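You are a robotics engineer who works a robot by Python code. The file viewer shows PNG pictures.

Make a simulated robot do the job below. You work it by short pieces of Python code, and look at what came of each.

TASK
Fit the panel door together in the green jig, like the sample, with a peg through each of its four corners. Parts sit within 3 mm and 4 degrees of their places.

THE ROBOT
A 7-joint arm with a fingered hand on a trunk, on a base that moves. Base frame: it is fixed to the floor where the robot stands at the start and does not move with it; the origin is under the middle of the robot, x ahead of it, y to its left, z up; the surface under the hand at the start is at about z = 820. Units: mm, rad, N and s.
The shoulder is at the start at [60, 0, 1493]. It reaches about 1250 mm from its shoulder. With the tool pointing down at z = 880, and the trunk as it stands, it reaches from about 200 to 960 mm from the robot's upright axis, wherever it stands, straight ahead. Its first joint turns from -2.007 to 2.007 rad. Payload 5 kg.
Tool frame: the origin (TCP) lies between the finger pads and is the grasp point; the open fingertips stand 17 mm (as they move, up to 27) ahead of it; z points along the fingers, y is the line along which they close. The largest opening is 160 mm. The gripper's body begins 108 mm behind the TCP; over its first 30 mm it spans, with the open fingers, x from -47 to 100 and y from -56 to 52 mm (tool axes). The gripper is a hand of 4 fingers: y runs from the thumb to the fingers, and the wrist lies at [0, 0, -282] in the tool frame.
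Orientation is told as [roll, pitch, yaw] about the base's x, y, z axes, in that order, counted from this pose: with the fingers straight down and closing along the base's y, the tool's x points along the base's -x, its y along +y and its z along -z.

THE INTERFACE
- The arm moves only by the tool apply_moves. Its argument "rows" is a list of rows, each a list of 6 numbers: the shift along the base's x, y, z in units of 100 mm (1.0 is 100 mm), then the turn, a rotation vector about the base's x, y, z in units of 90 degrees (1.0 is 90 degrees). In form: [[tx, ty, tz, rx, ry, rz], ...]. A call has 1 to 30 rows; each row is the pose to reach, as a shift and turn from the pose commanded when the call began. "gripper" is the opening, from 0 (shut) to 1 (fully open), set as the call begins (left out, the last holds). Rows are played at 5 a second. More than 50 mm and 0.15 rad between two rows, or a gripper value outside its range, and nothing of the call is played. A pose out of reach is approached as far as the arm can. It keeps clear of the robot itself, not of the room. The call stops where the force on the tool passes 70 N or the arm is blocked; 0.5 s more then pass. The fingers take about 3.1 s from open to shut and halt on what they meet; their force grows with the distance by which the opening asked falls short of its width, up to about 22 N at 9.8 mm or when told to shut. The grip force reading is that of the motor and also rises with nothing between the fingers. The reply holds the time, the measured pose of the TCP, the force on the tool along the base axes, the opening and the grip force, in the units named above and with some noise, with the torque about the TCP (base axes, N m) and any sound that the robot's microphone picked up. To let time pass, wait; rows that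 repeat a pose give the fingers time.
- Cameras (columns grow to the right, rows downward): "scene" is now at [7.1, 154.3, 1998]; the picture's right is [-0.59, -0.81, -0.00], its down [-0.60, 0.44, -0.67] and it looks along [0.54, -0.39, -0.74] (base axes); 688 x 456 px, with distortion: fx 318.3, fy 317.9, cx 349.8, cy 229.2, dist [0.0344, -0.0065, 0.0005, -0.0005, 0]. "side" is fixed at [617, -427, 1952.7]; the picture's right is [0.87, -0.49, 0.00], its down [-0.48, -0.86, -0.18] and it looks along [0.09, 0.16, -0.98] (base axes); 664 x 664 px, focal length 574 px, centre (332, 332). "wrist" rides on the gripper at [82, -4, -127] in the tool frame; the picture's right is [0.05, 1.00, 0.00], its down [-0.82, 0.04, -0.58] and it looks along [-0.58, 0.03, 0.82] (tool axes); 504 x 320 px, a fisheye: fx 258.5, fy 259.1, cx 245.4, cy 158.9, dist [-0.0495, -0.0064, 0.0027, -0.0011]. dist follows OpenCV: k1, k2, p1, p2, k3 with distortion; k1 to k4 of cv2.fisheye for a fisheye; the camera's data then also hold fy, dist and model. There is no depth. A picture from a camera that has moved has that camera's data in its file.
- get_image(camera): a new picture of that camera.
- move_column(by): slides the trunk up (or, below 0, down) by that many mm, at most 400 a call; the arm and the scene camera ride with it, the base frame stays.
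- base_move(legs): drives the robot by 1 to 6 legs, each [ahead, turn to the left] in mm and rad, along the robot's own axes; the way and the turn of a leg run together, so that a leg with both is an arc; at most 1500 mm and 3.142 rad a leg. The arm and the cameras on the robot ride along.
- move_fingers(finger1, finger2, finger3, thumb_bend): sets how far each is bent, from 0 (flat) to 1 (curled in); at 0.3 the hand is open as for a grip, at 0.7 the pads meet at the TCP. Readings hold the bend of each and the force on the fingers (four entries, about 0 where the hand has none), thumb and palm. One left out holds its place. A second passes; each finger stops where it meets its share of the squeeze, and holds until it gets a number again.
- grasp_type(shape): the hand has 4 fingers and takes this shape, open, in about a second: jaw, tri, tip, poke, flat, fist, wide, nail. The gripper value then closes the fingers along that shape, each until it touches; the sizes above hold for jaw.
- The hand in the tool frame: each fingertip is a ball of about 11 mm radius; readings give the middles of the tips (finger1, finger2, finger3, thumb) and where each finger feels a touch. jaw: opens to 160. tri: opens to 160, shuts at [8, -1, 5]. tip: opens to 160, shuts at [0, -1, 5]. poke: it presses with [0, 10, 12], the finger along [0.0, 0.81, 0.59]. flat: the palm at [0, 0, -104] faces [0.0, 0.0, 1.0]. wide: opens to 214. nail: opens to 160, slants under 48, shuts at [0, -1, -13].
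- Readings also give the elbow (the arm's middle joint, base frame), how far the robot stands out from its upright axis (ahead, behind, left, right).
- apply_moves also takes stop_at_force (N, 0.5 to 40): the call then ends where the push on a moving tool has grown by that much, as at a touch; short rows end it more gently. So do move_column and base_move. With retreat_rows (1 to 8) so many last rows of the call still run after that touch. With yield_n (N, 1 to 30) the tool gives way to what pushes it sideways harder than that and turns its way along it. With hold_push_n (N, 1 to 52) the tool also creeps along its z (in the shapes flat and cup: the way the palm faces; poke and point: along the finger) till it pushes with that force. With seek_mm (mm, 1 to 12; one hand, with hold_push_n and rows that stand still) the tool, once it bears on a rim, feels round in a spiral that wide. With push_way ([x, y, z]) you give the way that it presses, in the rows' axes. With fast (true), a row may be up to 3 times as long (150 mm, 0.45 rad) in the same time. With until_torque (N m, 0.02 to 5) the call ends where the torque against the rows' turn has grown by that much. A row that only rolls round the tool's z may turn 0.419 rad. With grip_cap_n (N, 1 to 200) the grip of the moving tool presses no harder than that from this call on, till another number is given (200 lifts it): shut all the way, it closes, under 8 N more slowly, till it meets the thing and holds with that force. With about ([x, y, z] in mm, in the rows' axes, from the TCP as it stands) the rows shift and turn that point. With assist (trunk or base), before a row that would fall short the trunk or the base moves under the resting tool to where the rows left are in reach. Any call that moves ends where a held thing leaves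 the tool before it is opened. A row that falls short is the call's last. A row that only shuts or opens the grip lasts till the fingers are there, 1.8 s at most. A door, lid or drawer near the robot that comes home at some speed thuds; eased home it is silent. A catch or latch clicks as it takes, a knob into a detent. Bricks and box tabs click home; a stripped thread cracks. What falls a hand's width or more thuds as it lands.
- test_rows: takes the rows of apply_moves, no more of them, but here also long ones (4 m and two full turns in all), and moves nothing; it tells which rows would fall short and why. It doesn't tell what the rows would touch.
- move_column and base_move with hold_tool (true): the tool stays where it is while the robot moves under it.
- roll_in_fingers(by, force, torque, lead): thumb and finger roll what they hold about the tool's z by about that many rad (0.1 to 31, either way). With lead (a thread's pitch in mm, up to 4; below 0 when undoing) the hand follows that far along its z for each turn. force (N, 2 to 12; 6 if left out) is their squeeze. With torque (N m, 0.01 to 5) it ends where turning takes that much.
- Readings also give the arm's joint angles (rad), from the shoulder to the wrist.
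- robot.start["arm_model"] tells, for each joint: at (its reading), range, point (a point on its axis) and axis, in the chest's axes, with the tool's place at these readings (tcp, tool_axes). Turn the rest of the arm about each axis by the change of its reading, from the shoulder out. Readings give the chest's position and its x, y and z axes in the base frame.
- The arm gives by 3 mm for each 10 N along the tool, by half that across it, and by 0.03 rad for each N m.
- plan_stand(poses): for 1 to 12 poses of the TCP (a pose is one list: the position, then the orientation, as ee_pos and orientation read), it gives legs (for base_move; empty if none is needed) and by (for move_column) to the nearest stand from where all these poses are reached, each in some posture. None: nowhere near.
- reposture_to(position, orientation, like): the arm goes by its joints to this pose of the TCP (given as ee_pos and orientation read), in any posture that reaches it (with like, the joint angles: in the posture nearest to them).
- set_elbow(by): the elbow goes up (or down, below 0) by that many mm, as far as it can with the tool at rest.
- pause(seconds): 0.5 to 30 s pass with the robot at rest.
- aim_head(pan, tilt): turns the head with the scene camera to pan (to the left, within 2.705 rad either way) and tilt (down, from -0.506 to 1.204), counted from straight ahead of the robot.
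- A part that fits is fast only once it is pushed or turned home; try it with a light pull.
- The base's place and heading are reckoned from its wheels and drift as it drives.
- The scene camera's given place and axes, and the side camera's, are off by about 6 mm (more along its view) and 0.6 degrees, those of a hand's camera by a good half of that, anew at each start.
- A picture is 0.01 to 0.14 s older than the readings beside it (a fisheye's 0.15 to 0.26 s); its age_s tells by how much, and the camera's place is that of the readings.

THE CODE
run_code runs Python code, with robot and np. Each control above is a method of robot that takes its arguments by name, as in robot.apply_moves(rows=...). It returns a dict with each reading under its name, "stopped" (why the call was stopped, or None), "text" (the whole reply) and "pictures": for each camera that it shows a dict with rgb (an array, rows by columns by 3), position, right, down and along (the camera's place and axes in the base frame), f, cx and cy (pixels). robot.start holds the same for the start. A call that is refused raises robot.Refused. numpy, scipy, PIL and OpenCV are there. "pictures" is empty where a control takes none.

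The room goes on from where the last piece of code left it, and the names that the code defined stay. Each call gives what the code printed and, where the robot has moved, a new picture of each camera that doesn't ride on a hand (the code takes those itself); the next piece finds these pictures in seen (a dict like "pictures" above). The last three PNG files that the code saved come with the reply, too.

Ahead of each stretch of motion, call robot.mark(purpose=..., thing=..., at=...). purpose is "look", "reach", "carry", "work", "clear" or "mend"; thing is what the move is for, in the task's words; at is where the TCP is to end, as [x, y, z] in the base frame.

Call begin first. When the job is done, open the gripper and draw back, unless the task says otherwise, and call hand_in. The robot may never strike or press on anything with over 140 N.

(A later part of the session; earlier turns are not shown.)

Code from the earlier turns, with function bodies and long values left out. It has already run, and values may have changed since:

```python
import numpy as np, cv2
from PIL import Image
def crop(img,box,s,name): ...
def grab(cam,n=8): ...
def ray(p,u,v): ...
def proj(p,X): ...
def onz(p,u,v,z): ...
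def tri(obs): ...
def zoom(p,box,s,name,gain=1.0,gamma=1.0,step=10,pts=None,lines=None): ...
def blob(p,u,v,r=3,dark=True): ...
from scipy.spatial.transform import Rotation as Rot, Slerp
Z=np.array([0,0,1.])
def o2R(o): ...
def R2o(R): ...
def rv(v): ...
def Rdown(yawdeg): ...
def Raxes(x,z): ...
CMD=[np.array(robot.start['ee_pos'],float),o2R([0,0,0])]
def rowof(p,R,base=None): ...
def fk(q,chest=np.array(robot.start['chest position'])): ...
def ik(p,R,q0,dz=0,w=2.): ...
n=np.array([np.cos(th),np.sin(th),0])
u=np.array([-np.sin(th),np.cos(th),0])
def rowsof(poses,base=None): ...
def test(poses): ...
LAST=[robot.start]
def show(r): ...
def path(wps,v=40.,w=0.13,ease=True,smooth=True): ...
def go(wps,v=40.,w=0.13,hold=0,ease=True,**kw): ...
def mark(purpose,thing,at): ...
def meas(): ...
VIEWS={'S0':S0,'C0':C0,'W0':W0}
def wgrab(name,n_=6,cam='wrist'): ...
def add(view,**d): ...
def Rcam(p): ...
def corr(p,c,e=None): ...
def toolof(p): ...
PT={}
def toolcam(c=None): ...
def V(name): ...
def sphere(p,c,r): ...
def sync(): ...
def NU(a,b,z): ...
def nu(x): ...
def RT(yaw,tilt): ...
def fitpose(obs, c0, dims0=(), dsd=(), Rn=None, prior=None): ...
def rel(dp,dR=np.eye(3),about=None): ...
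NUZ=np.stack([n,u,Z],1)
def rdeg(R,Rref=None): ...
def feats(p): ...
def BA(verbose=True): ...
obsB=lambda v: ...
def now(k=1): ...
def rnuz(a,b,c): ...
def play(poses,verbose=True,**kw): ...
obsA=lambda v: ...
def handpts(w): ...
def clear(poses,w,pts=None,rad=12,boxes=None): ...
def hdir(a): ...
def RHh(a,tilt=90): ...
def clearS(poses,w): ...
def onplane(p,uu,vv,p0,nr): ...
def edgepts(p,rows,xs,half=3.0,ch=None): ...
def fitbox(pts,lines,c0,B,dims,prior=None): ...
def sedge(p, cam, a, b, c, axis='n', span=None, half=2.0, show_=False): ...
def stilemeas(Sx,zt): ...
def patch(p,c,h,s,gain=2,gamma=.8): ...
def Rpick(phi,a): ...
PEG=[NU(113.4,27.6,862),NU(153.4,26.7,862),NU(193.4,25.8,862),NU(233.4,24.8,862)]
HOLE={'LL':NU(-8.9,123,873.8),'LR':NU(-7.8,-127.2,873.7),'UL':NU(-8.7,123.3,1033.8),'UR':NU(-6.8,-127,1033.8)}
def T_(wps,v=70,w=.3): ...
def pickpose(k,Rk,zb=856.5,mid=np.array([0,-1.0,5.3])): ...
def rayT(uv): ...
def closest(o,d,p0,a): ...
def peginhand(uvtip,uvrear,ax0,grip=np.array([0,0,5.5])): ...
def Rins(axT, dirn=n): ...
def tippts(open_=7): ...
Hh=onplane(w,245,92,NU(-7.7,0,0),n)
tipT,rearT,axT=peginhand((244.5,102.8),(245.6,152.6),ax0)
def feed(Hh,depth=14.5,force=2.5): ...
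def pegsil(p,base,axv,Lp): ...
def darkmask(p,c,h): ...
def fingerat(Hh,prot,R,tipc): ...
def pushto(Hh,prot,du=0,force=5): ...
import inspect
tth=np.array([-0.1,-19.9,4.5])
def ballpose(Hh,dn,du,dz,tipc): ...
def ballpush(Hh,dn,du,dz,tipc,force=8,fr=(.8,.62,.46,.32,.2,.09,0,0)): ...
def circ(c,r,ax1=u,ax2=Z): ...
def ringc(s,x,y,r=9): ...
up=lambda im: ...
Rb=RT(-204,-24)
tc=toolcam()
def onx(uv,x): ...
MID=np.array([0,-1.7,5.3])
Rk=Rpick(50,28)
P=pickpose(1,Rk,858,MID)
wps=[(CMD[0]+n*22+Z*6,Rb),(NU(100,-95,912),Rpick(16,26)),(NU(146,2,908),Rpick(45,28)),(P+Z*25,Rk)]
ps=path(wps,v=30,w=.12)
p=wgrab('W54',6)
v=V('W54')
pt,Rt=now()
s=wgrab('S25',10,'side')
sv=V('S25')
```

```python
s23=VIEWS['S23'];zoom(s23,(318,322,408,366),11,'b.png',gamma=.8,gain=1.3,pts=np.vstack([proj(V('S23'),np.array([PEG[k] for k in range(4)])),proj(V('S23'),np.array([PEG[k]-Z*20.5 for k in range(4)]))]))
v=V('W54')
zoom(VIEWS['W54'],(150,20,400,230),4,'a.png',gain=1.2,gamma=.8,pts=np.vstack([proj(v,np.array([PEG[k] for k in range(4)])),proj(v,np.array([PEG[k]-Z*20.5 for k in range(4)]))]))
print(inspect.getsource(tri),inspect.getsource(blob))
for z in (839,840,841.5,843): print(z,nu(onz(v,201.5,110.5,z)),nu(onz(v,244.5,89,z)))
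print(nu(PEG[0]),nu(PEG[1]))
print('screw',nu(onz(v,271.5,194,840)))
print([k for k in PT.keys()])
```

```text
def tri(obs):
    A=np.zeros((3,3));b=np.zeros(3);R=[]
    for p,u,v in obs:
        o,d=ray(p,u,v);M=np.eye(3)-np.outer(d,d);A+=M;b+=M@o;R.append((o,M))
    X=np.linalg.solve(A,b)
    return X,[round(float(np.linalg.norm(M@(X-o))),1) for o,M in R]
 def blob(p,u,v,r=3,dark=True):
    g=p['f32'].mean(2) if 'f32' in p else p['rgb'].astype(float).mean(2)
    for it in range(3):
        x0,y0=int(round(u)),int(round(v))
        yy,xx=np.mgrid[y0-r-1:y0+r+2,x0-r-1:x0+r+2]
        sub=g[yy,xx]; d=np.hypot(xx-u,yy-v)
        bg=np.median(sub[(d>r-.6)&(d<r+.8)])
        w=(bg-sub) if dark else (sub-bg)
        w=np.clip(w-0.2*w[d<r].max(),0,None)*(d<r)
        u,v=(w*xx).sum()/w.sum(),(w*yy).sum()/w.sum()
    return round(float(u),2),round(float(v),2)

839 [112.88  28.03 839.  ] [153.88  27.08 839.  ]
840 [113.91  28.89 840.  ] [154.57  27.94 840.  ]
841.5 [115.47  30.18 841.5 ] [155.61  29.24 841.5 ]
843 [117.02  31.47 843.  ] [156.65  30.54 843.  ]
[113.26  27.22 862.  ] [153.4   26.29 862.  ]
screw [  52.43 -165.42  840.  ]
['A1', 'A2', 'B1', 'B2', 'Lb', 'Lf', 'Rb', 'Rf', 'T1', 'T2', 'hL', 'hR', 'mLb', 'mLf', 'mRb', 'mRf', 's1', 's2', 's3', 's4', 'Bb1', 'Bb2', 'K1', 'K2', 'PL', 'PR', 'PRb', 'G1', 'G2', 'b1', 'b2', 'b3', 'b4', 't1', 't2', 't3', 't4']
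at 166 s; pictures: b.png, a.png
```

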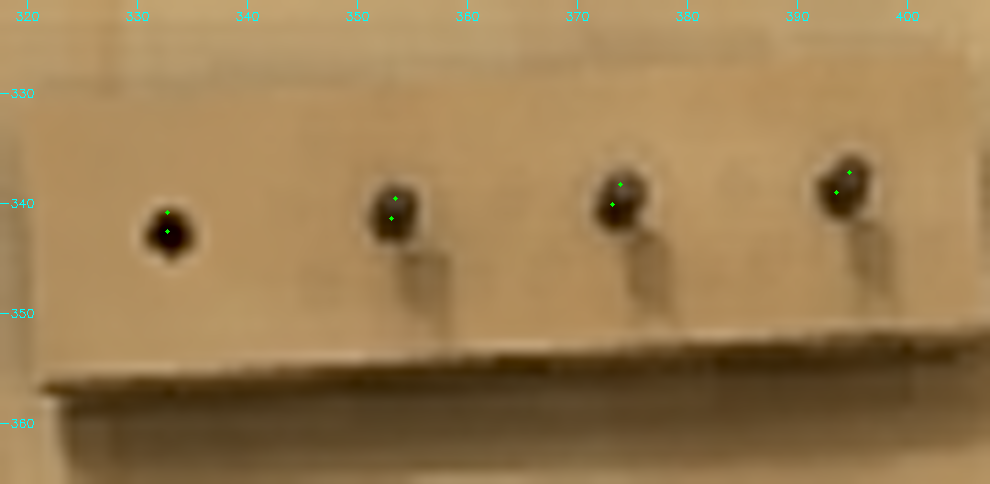

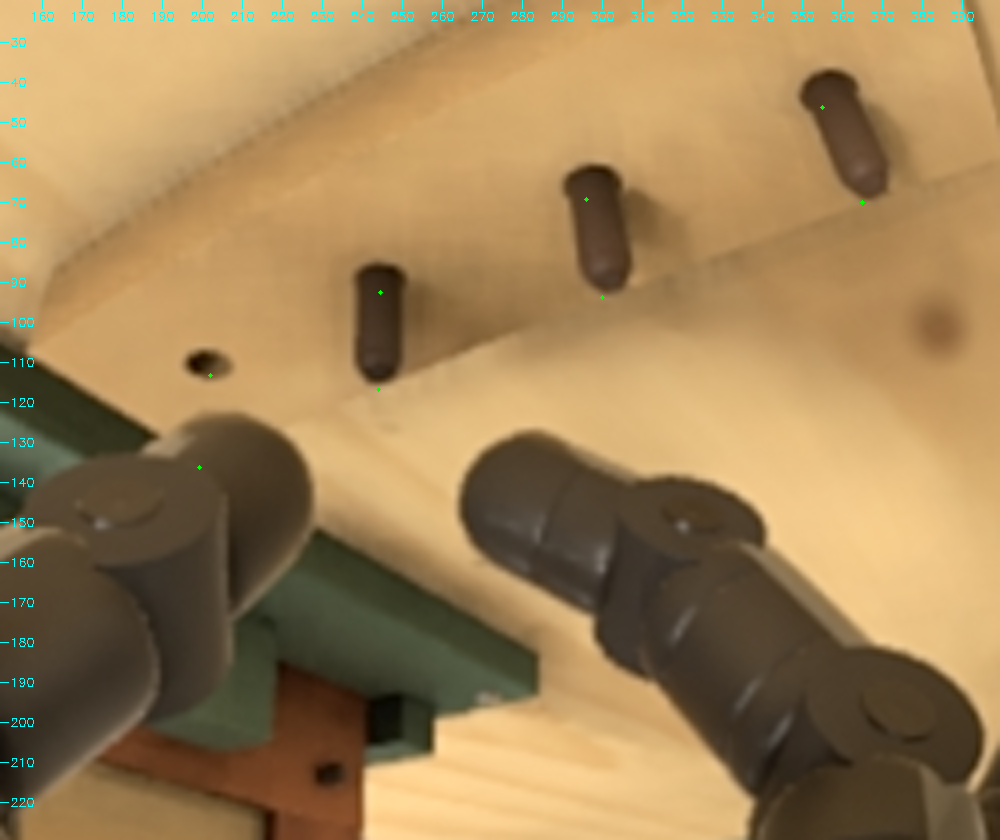

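```python
sv=V('S25');pt,Rt=now();tips=np.array(LAST[0]['fingertips']);Wt=pt+tips@Rt.T;print(tips)
def sph(v,c,r):
    d=c-v['position'];d/=np.linalg.norm(d);a1=np.cross(d,[1,0,0]);a1/=np.linalg.norm(a1);return proj(v,circ(c,r,a1,np.cross(d,a1)))
zoom(VIEWS['S25'],(320,300,440,400),9,'b.png',gamma=.7,gain=1.4,lines=[sph(sv,Wt[i],(11,11,11,13)[i]) for i in range(4)],pts=proj(sv,PEG[1]))
zoom(VIEWS['S25'],(320,300,440,400),9,'a.png',gamma=.7,gain=1.4)
```

```text
[[ 30.3 124.7 -15. ]
 [  0.   21.    6.1]
 [-29.8 125.1 -14.8]
 [  0.  -23.2   4.2]]
at 166 s; pictures: b.png, a.png
```

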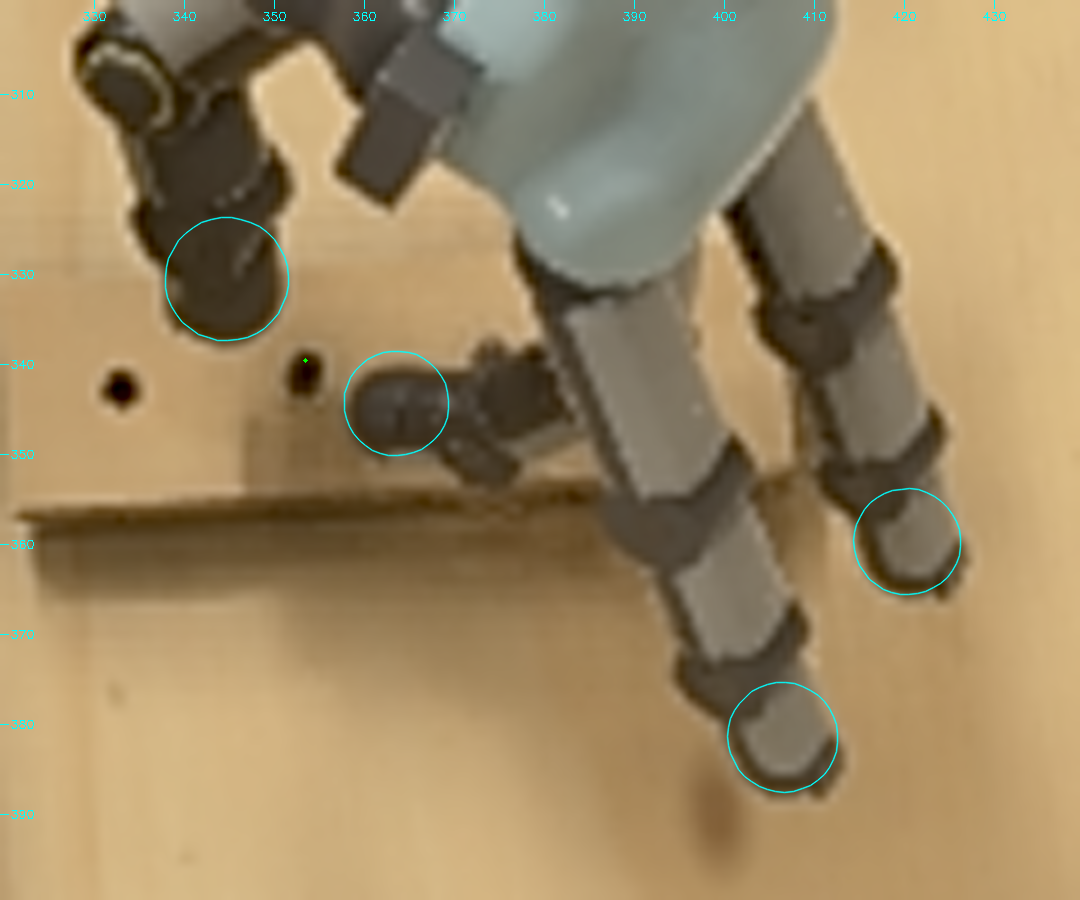

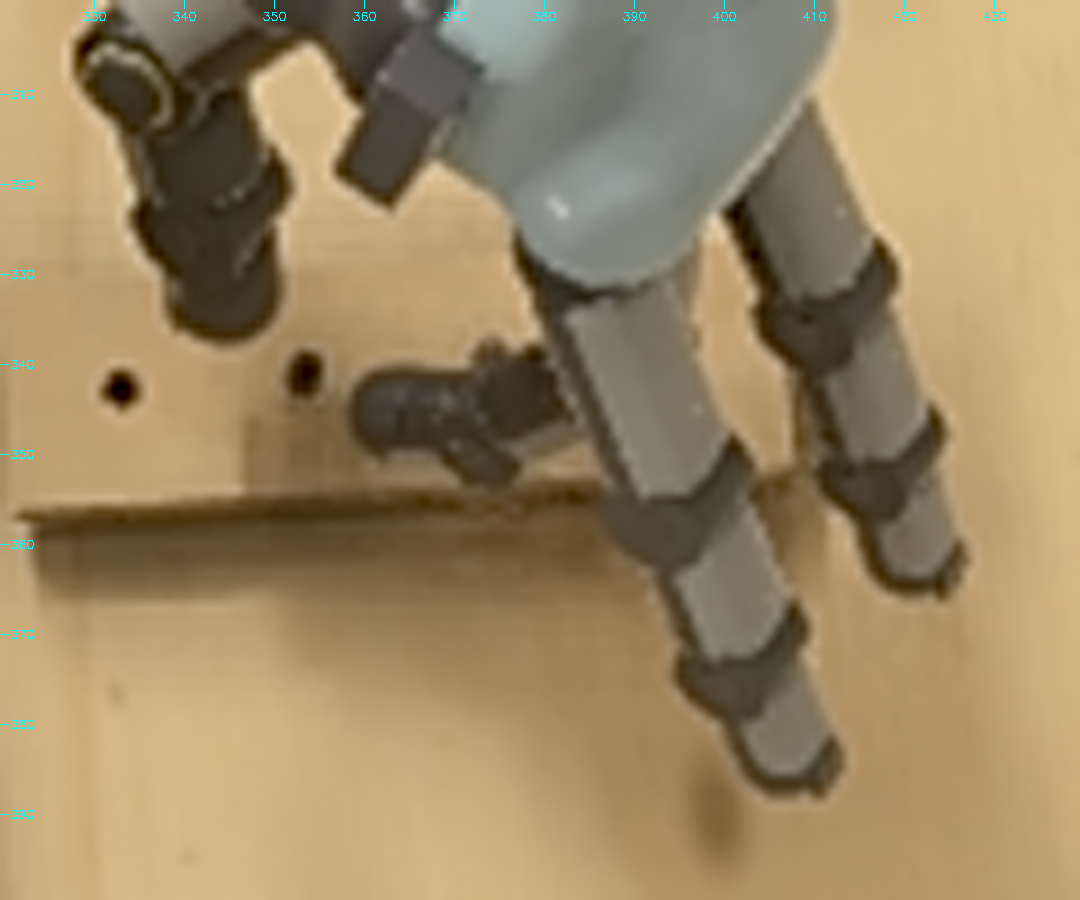

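```python
p0=CMD[0].copy();q=P-Z*1.0+ (CMD[0]-now()[0])*np.array([.5,.5,0])
mark('reach','peg 2',q)
r=play([(q+Z*d,Rk) for d in (21,14,8,4,1.5,0,0,0)],stop_at_force=2.5)
p=wgrab('W55',6);v=V('W55');pt,Rt=now();print((CMD[0]-pt)@NUZ)
zoom(p,(200,100,290,180),11,'a.png',gain=1.3,gamma=.7,pts=np.vstack([proj(v,PEG[1]),proj(v,PEG[1]-Z*20.5),proj(tc,MID)]))
```

```text
t 167.7 stop None pos [751.9, -280.7, 861.7] ori [0.005, -0.485, -2.692] F [-0.2, -0.5, 0.7] T [-0.03, 0.01, 0.03] w 19.9 gf 0.2
  q [0.337, 1.625, 0.171, 0.787, -0.552, 1.169, 1.138] ff [0.0, 0.1, 0.1, 0.1, 0.4, 0.1] chest [-0.5, 1.1, 1491.3]
   ['mean force: [0.21, -0.25, 0.46]', "joints allow a turn about the tool's z of: [2.094, -4.189]"]
[ 0.33  0.4  -1.39]
at 168 s; pictures: scene, side, a.png
```

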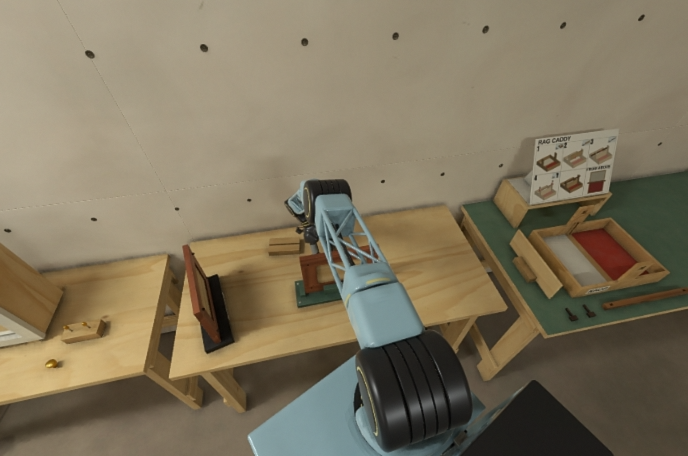

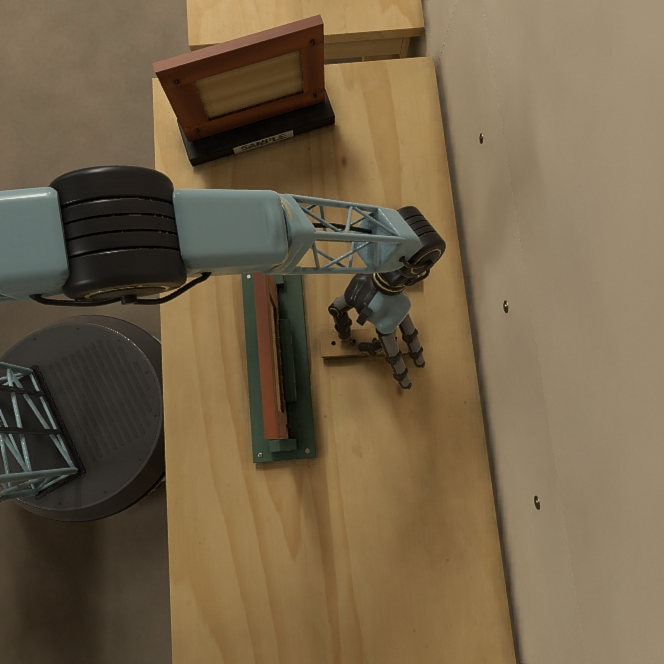

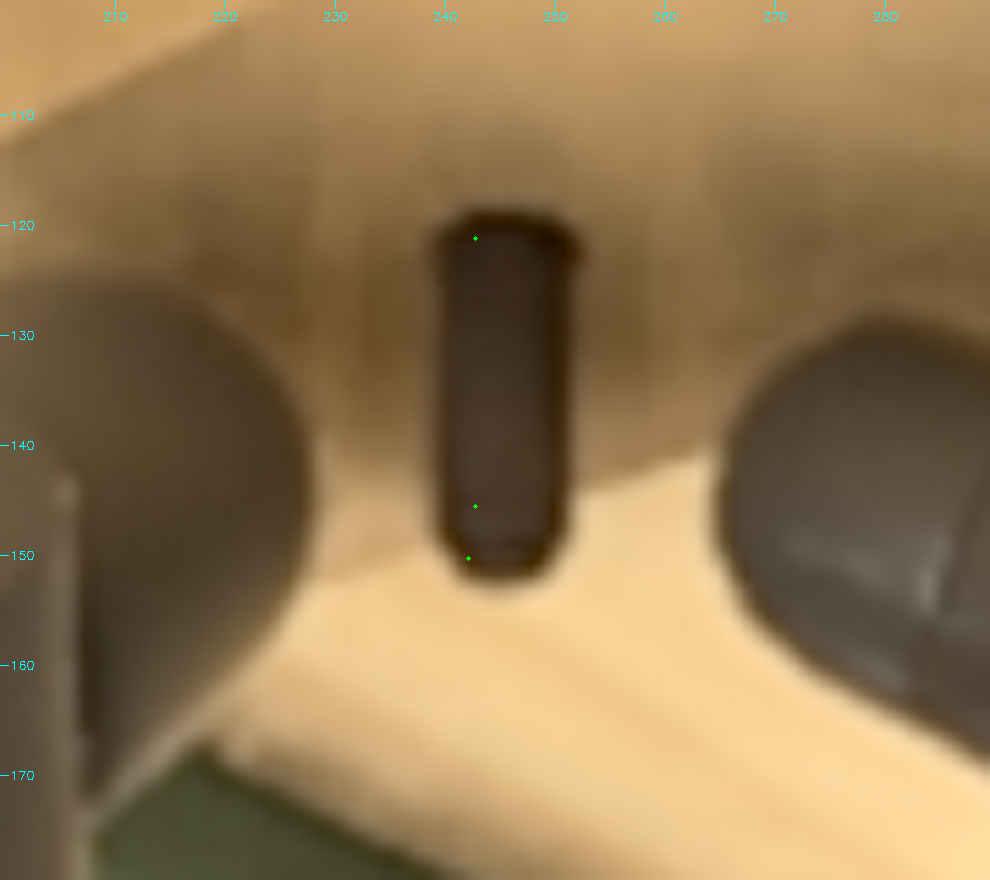

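```python
q=CMD[0]+Z*.3
r=play([(q,Rk)]*4,gripper=.012,grip_cap_n=10)
print(r['fingertips'],r['bend'],r.get('touch'))
p=wgrab('W56',4)
zoom(p,(200,100,290,180),11,'a.png',gain=1.3,gamma=.7,pts=np.vstack([proj(tc,MID)]))
```

```text
t 169.7 stop None pos [752.0, -280.7, 861.7] ori [0.007, -0.484, -2.695] F [0.2, -0.5, 0.4] T [0.01, 0.01, 0.02] w 5.1 gf 4.1
  q [0.337, 1.625, 0.171, 0.787, -0.552, 1.169, 1.138] ff [0.1, 3.8, 0.0, 0.1, 3.7, 0.1] chest [-0.5, 1.1, 1491.2]
   ['mean force: [-0.07, 0.29, 0.1]', 'touch: [-, [0.4, 4.0, 6.3], -, [0.3, -3.7, 4.2]]', "joints allow a turn about the tool's z of: [2.094, -4.189]"]
[[30.3, 104.8, -0.2], [0.1, 11.6, 5.8], [-29.4, 103.9, 0.1], [0.1, -14.9, 4.0]] [0.19, 0.69, 0.19, 0.68] [None, [0.4, 4.0, 6.3], None, [0.3, -3.7, 4.2]]
at 170 s; pictures: scene, side, a.png
```

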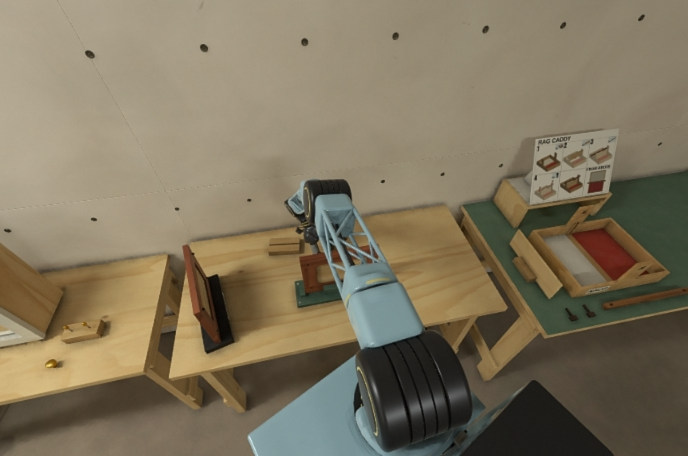

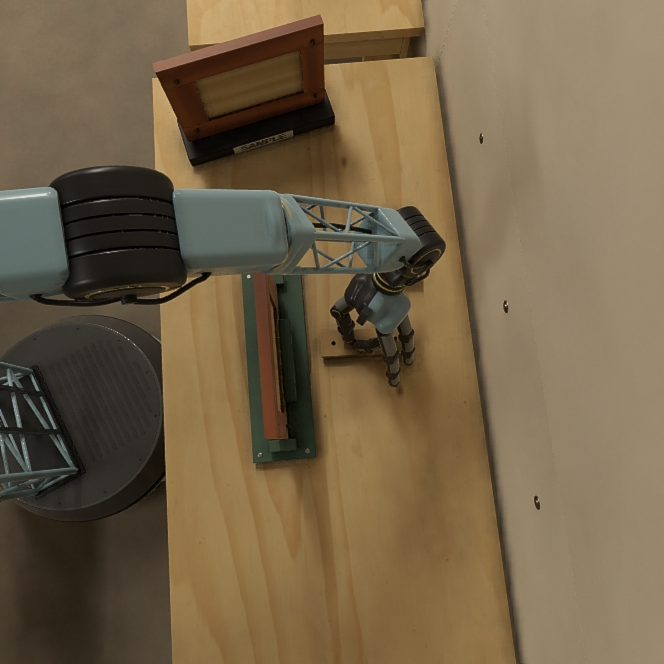

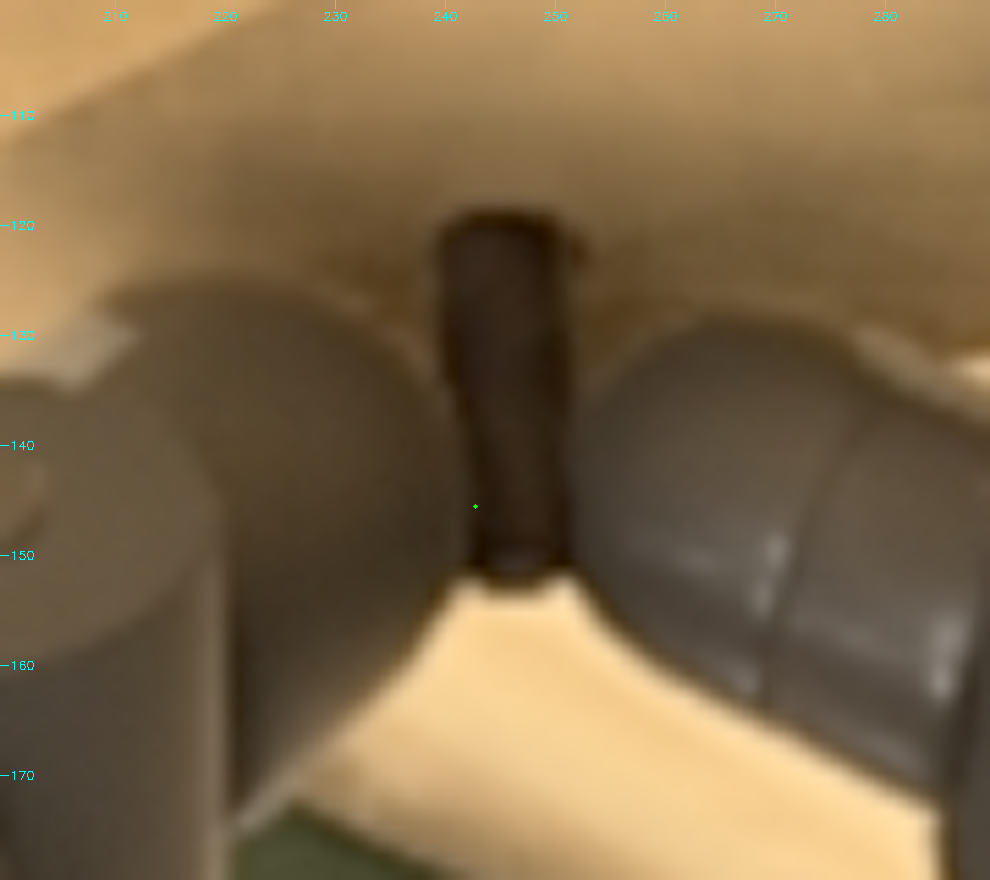

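```python
mark('carry','peg 2',CMD[0]+Z*32)
r=robot.move_fingers(finger1=0,finger3=0);LAST[0]=r;print(r['fingertips'],r['finger forces'])
ax0=now()[1].T@-Z
q=CMD[0].copy()
r=play([(q+Z*d,Rk) for d in (3,8,15,23,30,33,33)])
p=wgrab('W57',6)
zoom(p,(200,85,290,175),11,'a.png',gain=1.3,gamma=.7,step=5)
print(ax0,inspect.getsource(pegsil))
```

```text
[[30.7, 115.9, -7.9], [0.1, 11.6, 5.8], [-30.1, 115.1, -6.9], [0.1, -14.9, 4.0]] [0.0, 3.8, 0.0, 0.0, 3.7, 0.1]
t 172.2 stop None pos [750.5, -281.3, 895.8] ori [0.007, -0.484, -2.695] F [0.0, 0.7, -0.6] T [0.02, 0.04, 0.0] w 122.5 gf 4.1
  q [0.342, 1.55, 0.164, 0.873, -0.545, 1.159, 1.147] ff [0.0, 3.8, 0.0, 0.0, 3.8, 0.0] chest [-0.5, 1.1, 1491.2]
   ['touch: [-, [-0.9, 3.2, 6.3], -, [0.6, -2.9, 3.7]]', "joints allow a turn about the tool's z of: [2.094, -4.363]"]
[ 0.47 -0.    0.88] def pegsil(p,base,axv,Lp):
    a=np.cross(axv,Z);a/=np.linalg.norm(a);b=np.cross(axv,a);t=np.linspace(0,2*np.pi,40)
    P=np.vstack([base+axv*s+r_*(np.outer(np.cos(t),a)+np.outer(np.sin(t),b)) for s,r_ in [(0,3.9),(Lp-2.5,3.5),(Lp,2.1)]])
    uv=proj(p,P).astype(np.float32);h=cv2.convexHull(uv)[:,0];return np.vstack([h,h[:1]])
at 172 s; pictures: scene, side, a.png
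```

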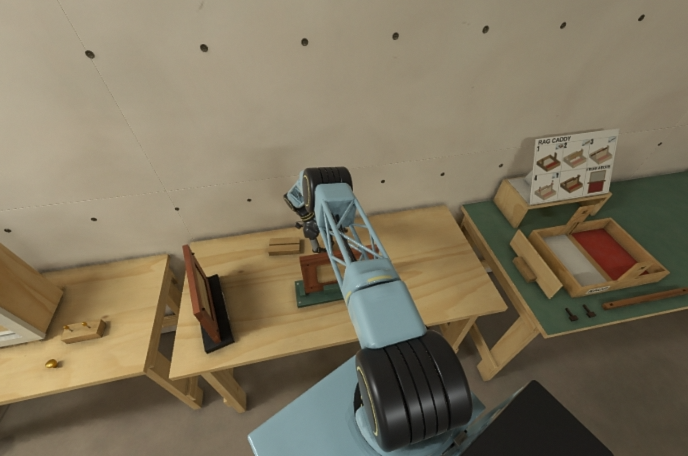

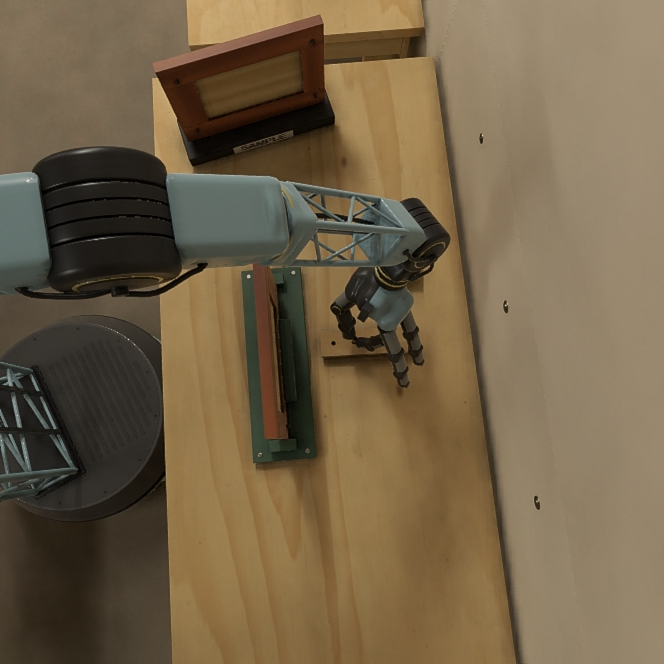

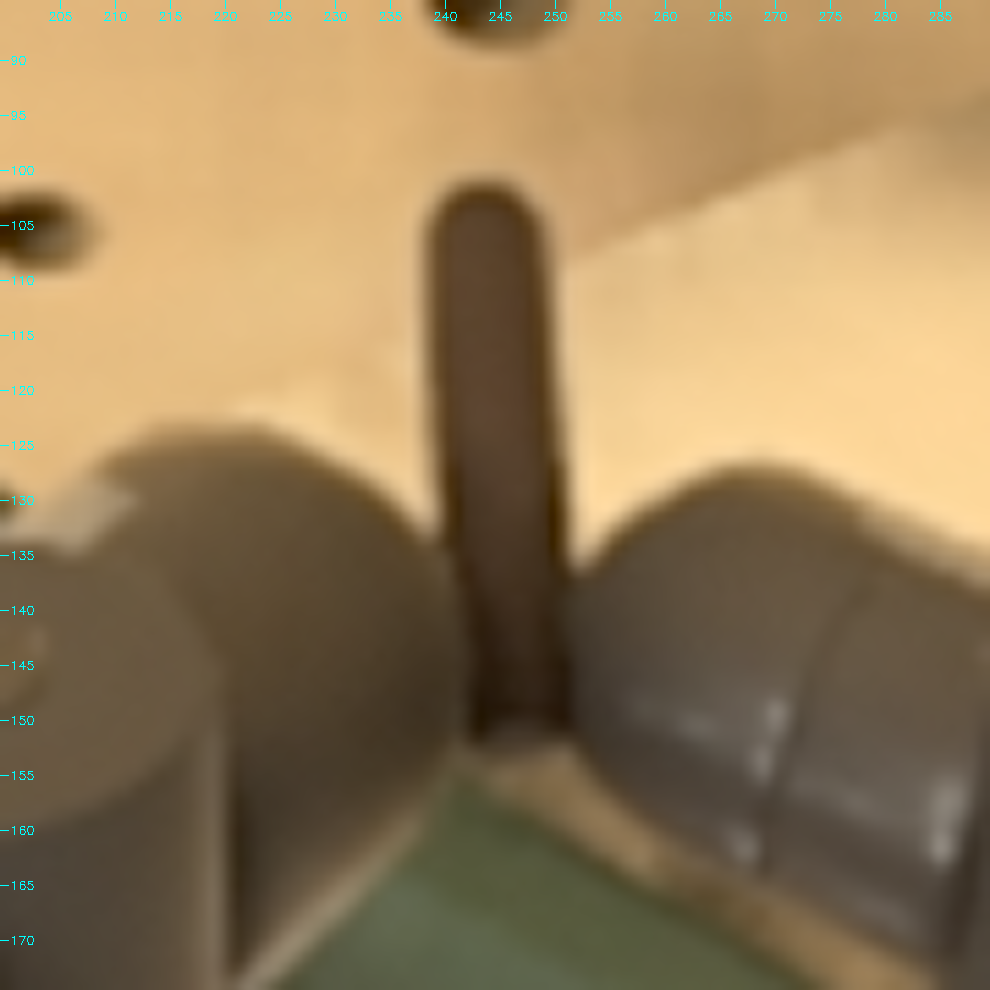

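```python
print('old',tipT,rearT,axT)
tipT,rearT,axT=peginhand((243.4,102.7),(246.0,151.3),ax0)
RI=Rins(axT);print(rdeg(RI) if 1 else 0, RI.T@NUZ)
print(HOLE)
H=HOLE['LL'];H=H if abs(H[0])>200 else NU(*H)
pre=H-n*11-RI@tipT;print(nu(pre))
def carrywps(H,RI,pre,uu):
    return [(CMD[0]+Z*40-n*4,CMD[1]),(NU(122,35,1040),Rpick(38,22)),(NU(75,60,1130),Rpick(16,5)),(NU(-40,uu-15,1135),RT(-204,25)),(NU(-88,uu,1040),RT(-204,48)),(pre-n*28+Z*40,RI),(pre-n*8+Z*5,RI),(pre,RI)]
wps=carrywps(H,RI,pre,118)
ps=path(wps,v=38,w=.13);print(len(ps))
def pegpts(): return np.array([rearT+(tipT-rearT)*t for t in np.linspace(0,1,5)])
clear(ps,7,tippts(7),13);clear(ps[:-1],7,pegpts(),4)
test(ps[:30]);test([ps[-1]])
```

```text
old [14.99 -1.26 33.91] [-2.23  0.08  1.28] [ 0.47 -0.04  0.88]
tip [15.01 -1.98 33.96] rear [-1.82  0.3   2.04] len 36.2 axis [0.465, -0.063, 0.883]
[0.88, 27.78, -3.55] [[ 0.47 -0.03  0.88]
 [-0.06 -1.    0.  ]
 [ 0.88 -0.06 -0.47]]
{'LL': array([ 638.9 , -125.01,  873.8 ]), 'LR': array([ 538.14, -354.03,  873.7 ]), 'UL': array([ 639.2 , -124.82, 1033.8 ]), 'UR': array([ 539.13, -354.25, 1033.8 ])}
[-57.   123.36 876.36]
21
{'door': (30.5, 20), 'plate': (16.2, 20), 'table': (20.6, 20), 'sideblk': (24.1, 20), 'endL': (21.4, 20), 'endR': (154.7, 20), 'pegblk': (53.5, 0)}
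{'door': (16.5, 13), 'plate': (44.0, 19), 'table': (52.7, 0), 'sideblk': (44.9, 19), 'endL': (37.0, 19), 'endR': (212.2, 0), 'pegblk': (30.7, 0)}
every row is in reach
every row is in reach
at 172 s; pictures: scene, side
```

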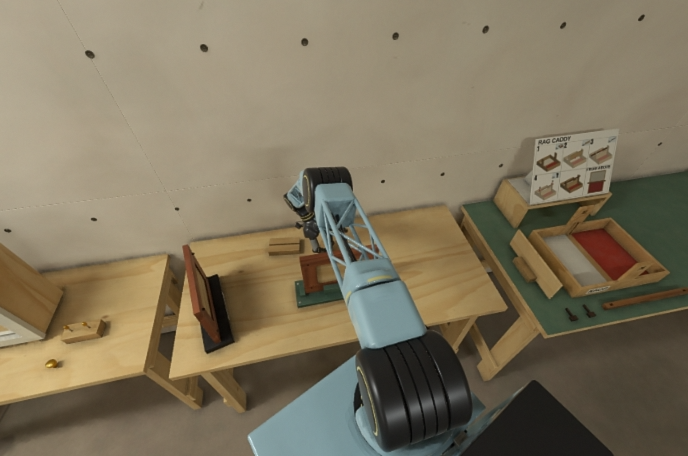

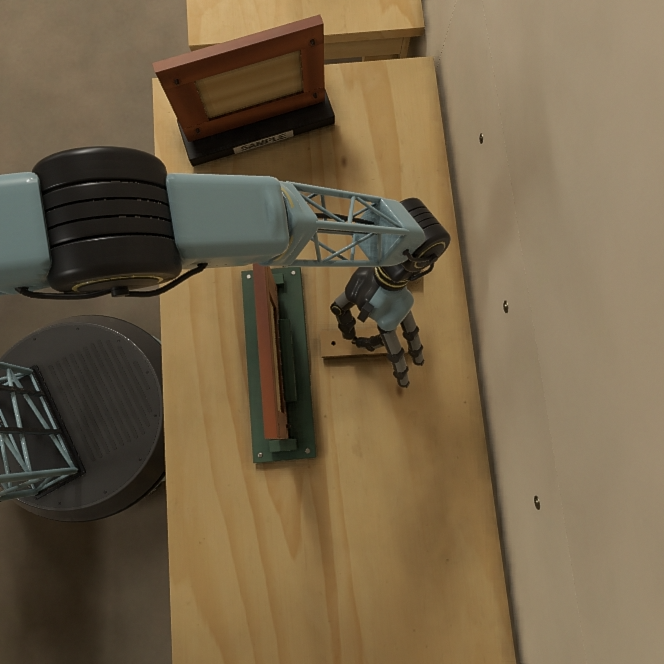

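```python
def carrywps(H,RI,pre,uu):
    return [(CMD[0]+Z*40-n*4,CMD[1]),(NU(125,35,1040),Rpick(38,22)),(NU(75,60,1135),Rpick(16,5)),(NU(-55,uu-15,1140),RT(-204,25)),(NU(-102,uu,1040),RT(-204,48)),(pre-n*30+Z*45,RI),(pre-n*8+Z*5,RI),(pre,RI)]
wps=carrywps(H,RI,pre,118)
ps=path(wps,v=36,w=.12)
ps=ps[:-1]+[(pre-n*1.5+Z*.8,RI),(pre,RI),(pre,RI),(pre,RI)];print(len(ps))
clear(ps[:-5],7,pegpts(),4)
mark('carry','peg 2',pre)
r=play(ps)
p=wgrab('W58',6);v=V('W58');pt,Rt=now();print((CMD[0]-pt)@NUZ,'tip-hole',(pt+Rt@tipT-H)@NUZ)
zoom(p,(200,65,290,165),10,'a.png',gain=1.5,gamma=.7,step=5,pts=np.vstack([proj(v,H),proj(tc,tipT),proj(tc,rearT)]))
Image.fromarray(cv2.resize(p['rgb'],None,fx=2,fy=2,interpolation=cv2.INTER_CUBIC)).save('c.png')
```

```text
26
{'door': (31.8, 14), 'plate': (74.3, 20), 'table': (51.3, 0), 'sideblk': (64.1, 20), 'endL': (64.9, 20), 'endR': (212.2, 0), 'pegblk': (29.3, 0)}
t 177.8 stop None pos [594.8, -105.4, 876.1] ori [-0.009, 1.086, 2.65] F [0.3, 0.2, -0.4] T [0.01, 0.03, -0.01] w 122.4 gf 3.7
  q [-0.08, 1.602, -0.031, 2.044, 0.476, -1.513, 1.861] ff [0.1, 3.4, 0.0, 0.1, 3.4, 0.0] chest [-0.1, 0.2, 1490.7]
   ['mean force: [-0.08, -0.17, 0.14]', 'touch: [-, [-0.1, 3.5, 6.4], -, [0.5, -3.4, 3.9]]', "joints allow a turn about the tool's z of: [1.92, -2.094]"]
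[ 2.16 -0.31  1.97] tip-hole [-13.16   0.22  -1.82]
at 178 s; pictures: scene, side, a.png, c.png
```

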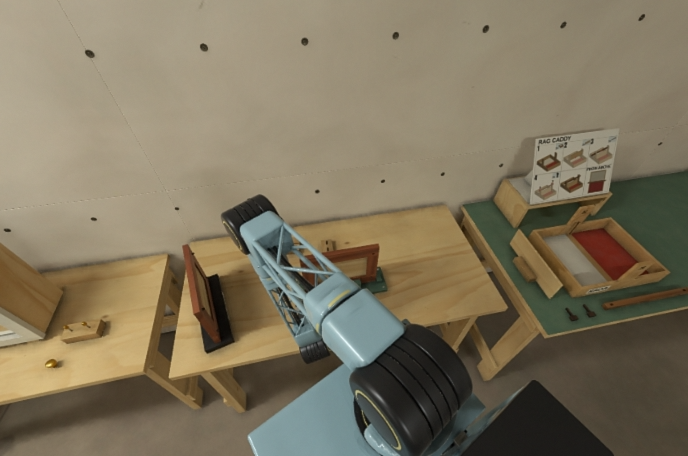

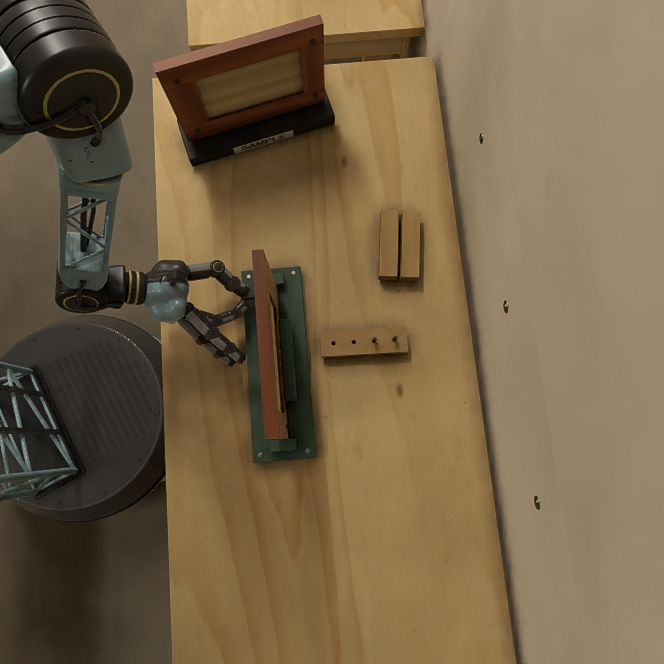

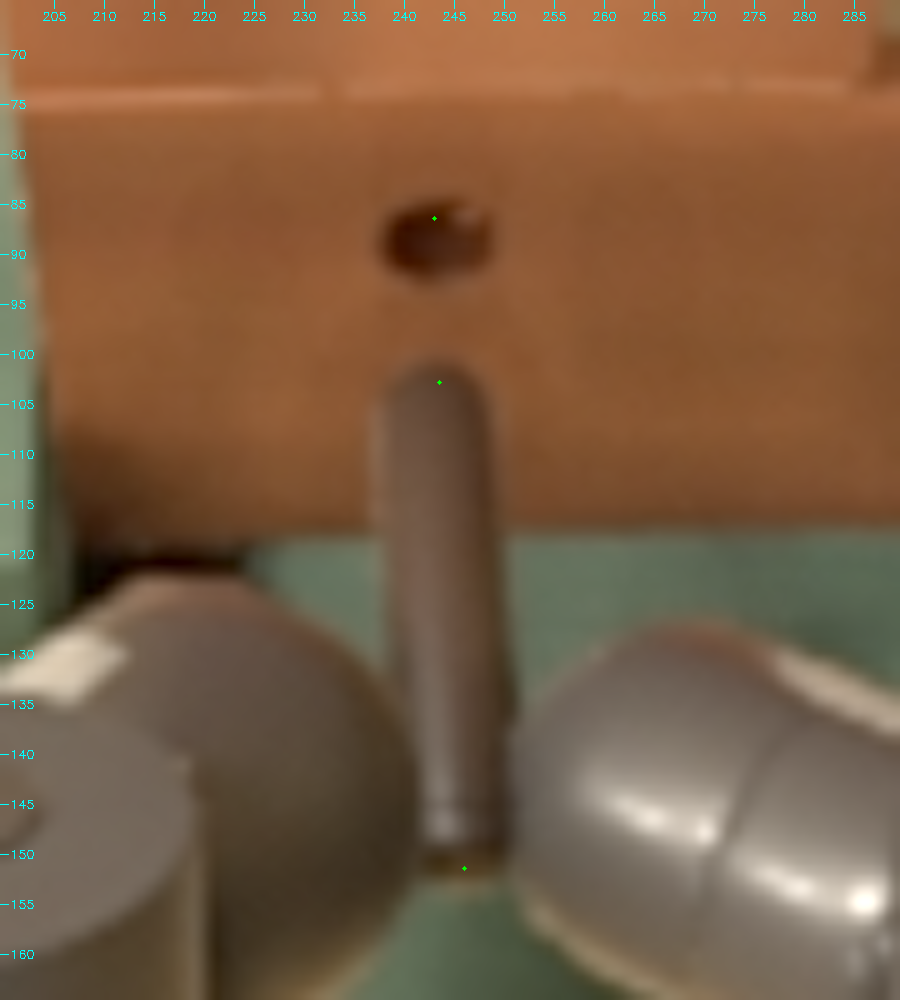

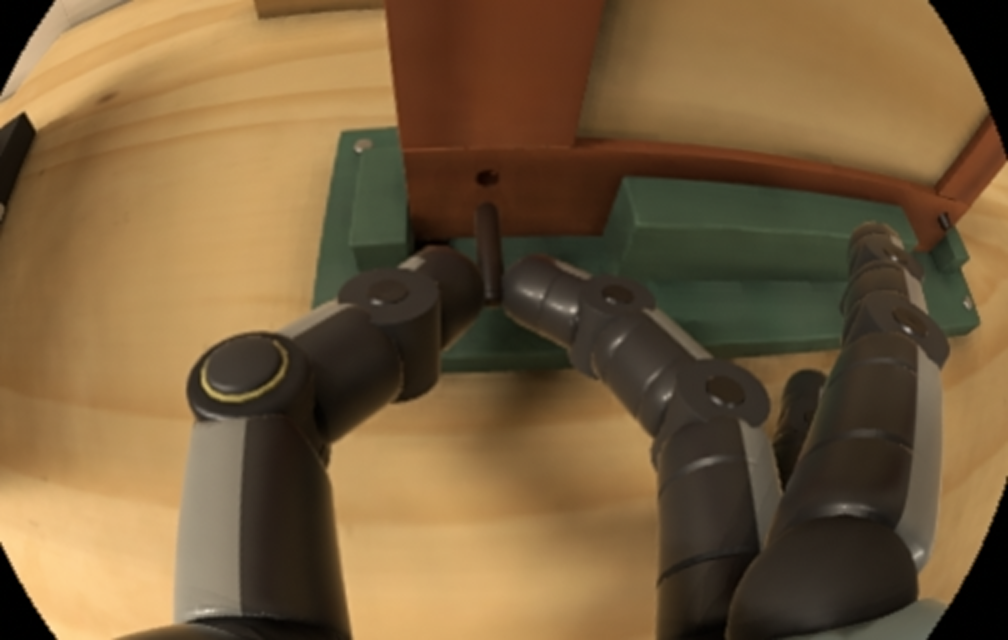

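```python
def vpose(pos,Rm):
    w=dict(tc);w['position']=pos+Rm@tc['position']
    for k in ('right','down','along'): w[k]=Rm@tc[k]
    return w
print('tool readings',VIEWS['W58']['tool'][0],now()[0],now()[0],CMD[0])
hp=blob(VIEWS['W58'],243.2,88.7,7);print(hp)
for nm,(a_,b_) in (('cmd',CMD),('now',now()),('ee',VIEWS['W58']['tool'])):
    w=vpose(a_,b_);X=onplane(w,243.3,88.6,H,n)
    print(nm,'hole',nu(X),'tip-hole',(a_+b_@tipT-X)@NUZ,'stile top',nu(onplane(w,243,73.6,H,n))[2],'bottom',nu(onplane(w,243,118.2,H,n))[2],'screw',nu(onz(w,181.5,73,840)))
print(nu(PT['s1']),nu(PT['s2']),nu(PT['s3']),nu(PT['s4']))
print(blob(VIEWS['W58'],181.5,73,6,False))
```

```text
tool readings [ 594.8 -105.4  876.1] [ 593.25 -103.96  874.39] [ 593.25 -103.96  874.39] [ 595.11 -105.12  876.36]
(242.63, 88.61)
cmd hole [ -8.9  122.68 875.58] tip-hole [-11.     0.32  -1.78] stile top 890.064299190869 bottom 840.801327069098 screw [ 45.81 176.41 840.  ]
now hole [ -8.9  122.7  871.43] tip-hole [-13.16   0.53   0.55] stile top 886.1278616857567 bottom 836.2156579432494 screw [ 42.41 176.16 840.  ]
ee hole [ -8.9  122.21 875.16] tip-hole [-11.17   0.36  -1.6 ] stile top 889.661095922037 bottom 840.3555858185005 screw [ 45.77 176.03 840.  ]
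[-45.16 177.68 838.84] [ 45.41 177.62 840.8 ] [ -43.4  -175.11  839.59] [  47.07 -174.85  839.54]
(179.95, 72.72)
at 178 s; pictures: none, as the robot has not moved
```

```python
def feed2(gap,lat=np.zeros(3),depth=15,force=2.5):
    p_,R_=CMD[0].copy(),CMD[1]
    ds=[gap*.35,gap-4,gap-2,gap,gap+2,gap+4,gap+6.5,gap+9,gap+12,gap+depth,gap+depth,gap+depth]
    r=play([(p_+lat+n*x_,R_) for x_ in ds],stop_at_force=force)
    print('fed',(CMD[0]-p_)@n-gap);return r
Hh=NU(-8.0,122.8,873.7)
mark('work','peg 2',CMD[0]+n*27)
r=feed2(11.9,-u*.2)
p=wgrab('W59',6);w=vpose(*CMD)
zoom(p,(200,85,290,175),10,'a.png',gain=1.5,gamma=.7,step=5,pts=np.vstack([proj(w,Hh),proj(tc,rearT)]))
```

```text
t 180.4 stop None pos [619.3, -116.6, 877.2] ori [-0.007, 1.086, 2.651] F [-0.1, 0.6, -1.0] T [0.01, -0.01, -0.01] w 122.4 gf 2.9
  q [-0.063, 1.581, -0.047, 2.011, 0.456, -1.463, 1.841] ff [0.0, 3.6, 0.0, 0.1, 3.2, 0.0] chest [-0.1, 0.3, 1490.7]
   ['mean force: [-0.33, 0.18, -0.47]', 'touch: [-, [-0.5, 3.4, 5.6], -, [0.3, -4.0, 4.7]]', "joints allow a turn about the tool's z of: [2.094, -2.094]"]
fed 14.999999999999991
at 180 s; pictures: scene, side, a.png
```

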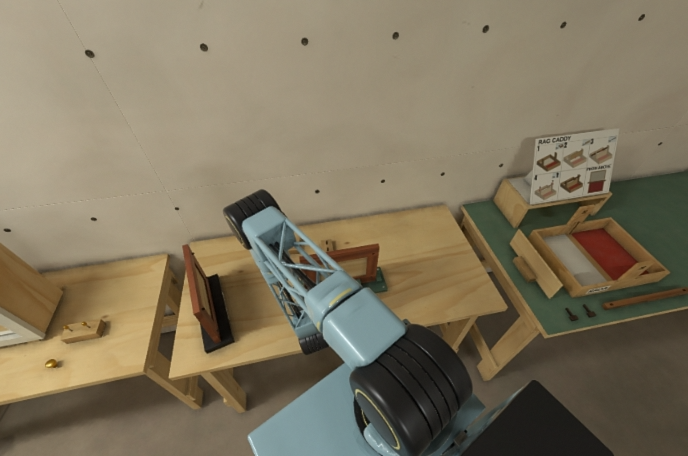

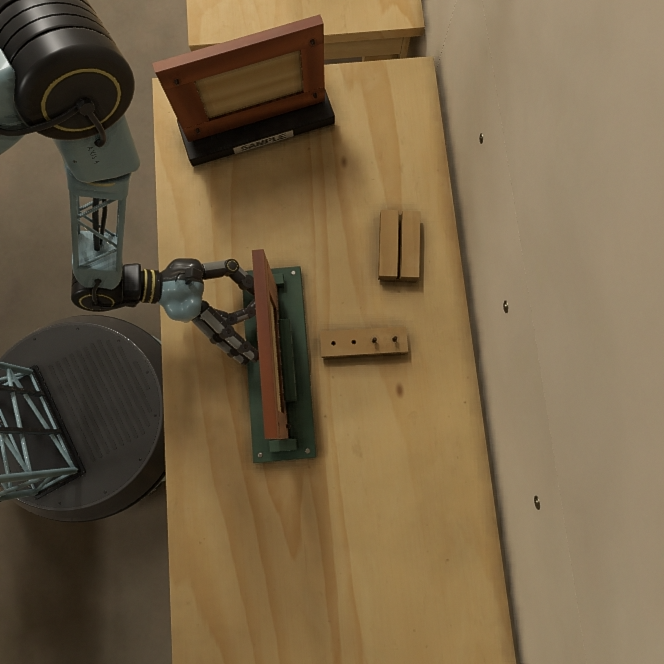

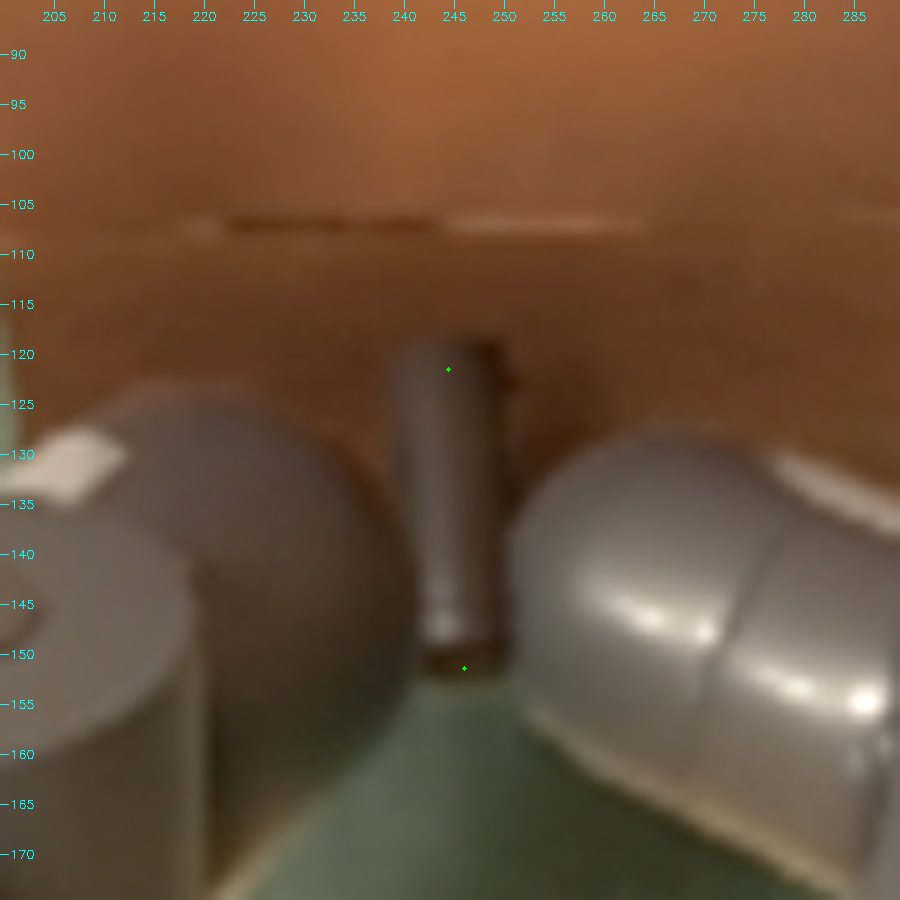

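```python
tfin=np.array([0.2,17.6,6.0])
def bp(Hh,dn,du,dz,tipc,R_): return Hh+n*dn+u*du+Z*dz-R_@tipc
Rp=rv(n*np.radians(5))@RT(-204,56)
p0,R0_=CMD[0].copy(),CMD[1].copy()
q0=bp(Hh,-37,1.0,0,tfin,Rp);qf=bp(Hh,-22.5,1.0,0,tfin,Rp)
sl=Slerp([0,1],Rot.from_matrix([R0_,Rp]))
ps=[(p0,R0_),(p0,R0_),(p0-n*4,R0_),(p0-n*12+u*1,sl(.15).as_matrix()),(p0-n*19+u*7,sl(.55).as_matrix()),(q0-n*1-u*2.5,sl(.92).as_matrix()),(q0,Rp)]
print((q0-p0)@NUZ);test(ps+[(qf,Rp)]);clear(ps+[(qf+n*3.5,Rp)],14,tippts(14),13)
print('spare3',nu(qf+n*3.5+Rp@[-29.8,125,-14.8]),'spare1',nu(qf+n*3.5+Rp@[30,125,-14.8]),'thumb',nu(qf+n*3.5+Rp@tth))
```

```text
[-19.99  17.9    2.05]
every row is in reach
{'door': (-0.1, 7), 'plate': (-4.0, 7), 'table': (15.0, 7), 'sideblk': (10.9, 0), 'endL': (5.8, 0), 'endR': (149.2, 0), 'pegblk': (110.2, 7)}
spare3 [-61.02  17.96 851.15] spare1 [-27.58  13.64 900.54] thumb [-28.41 161.11 877.56]
at 180 s; pictures: scene, side
```

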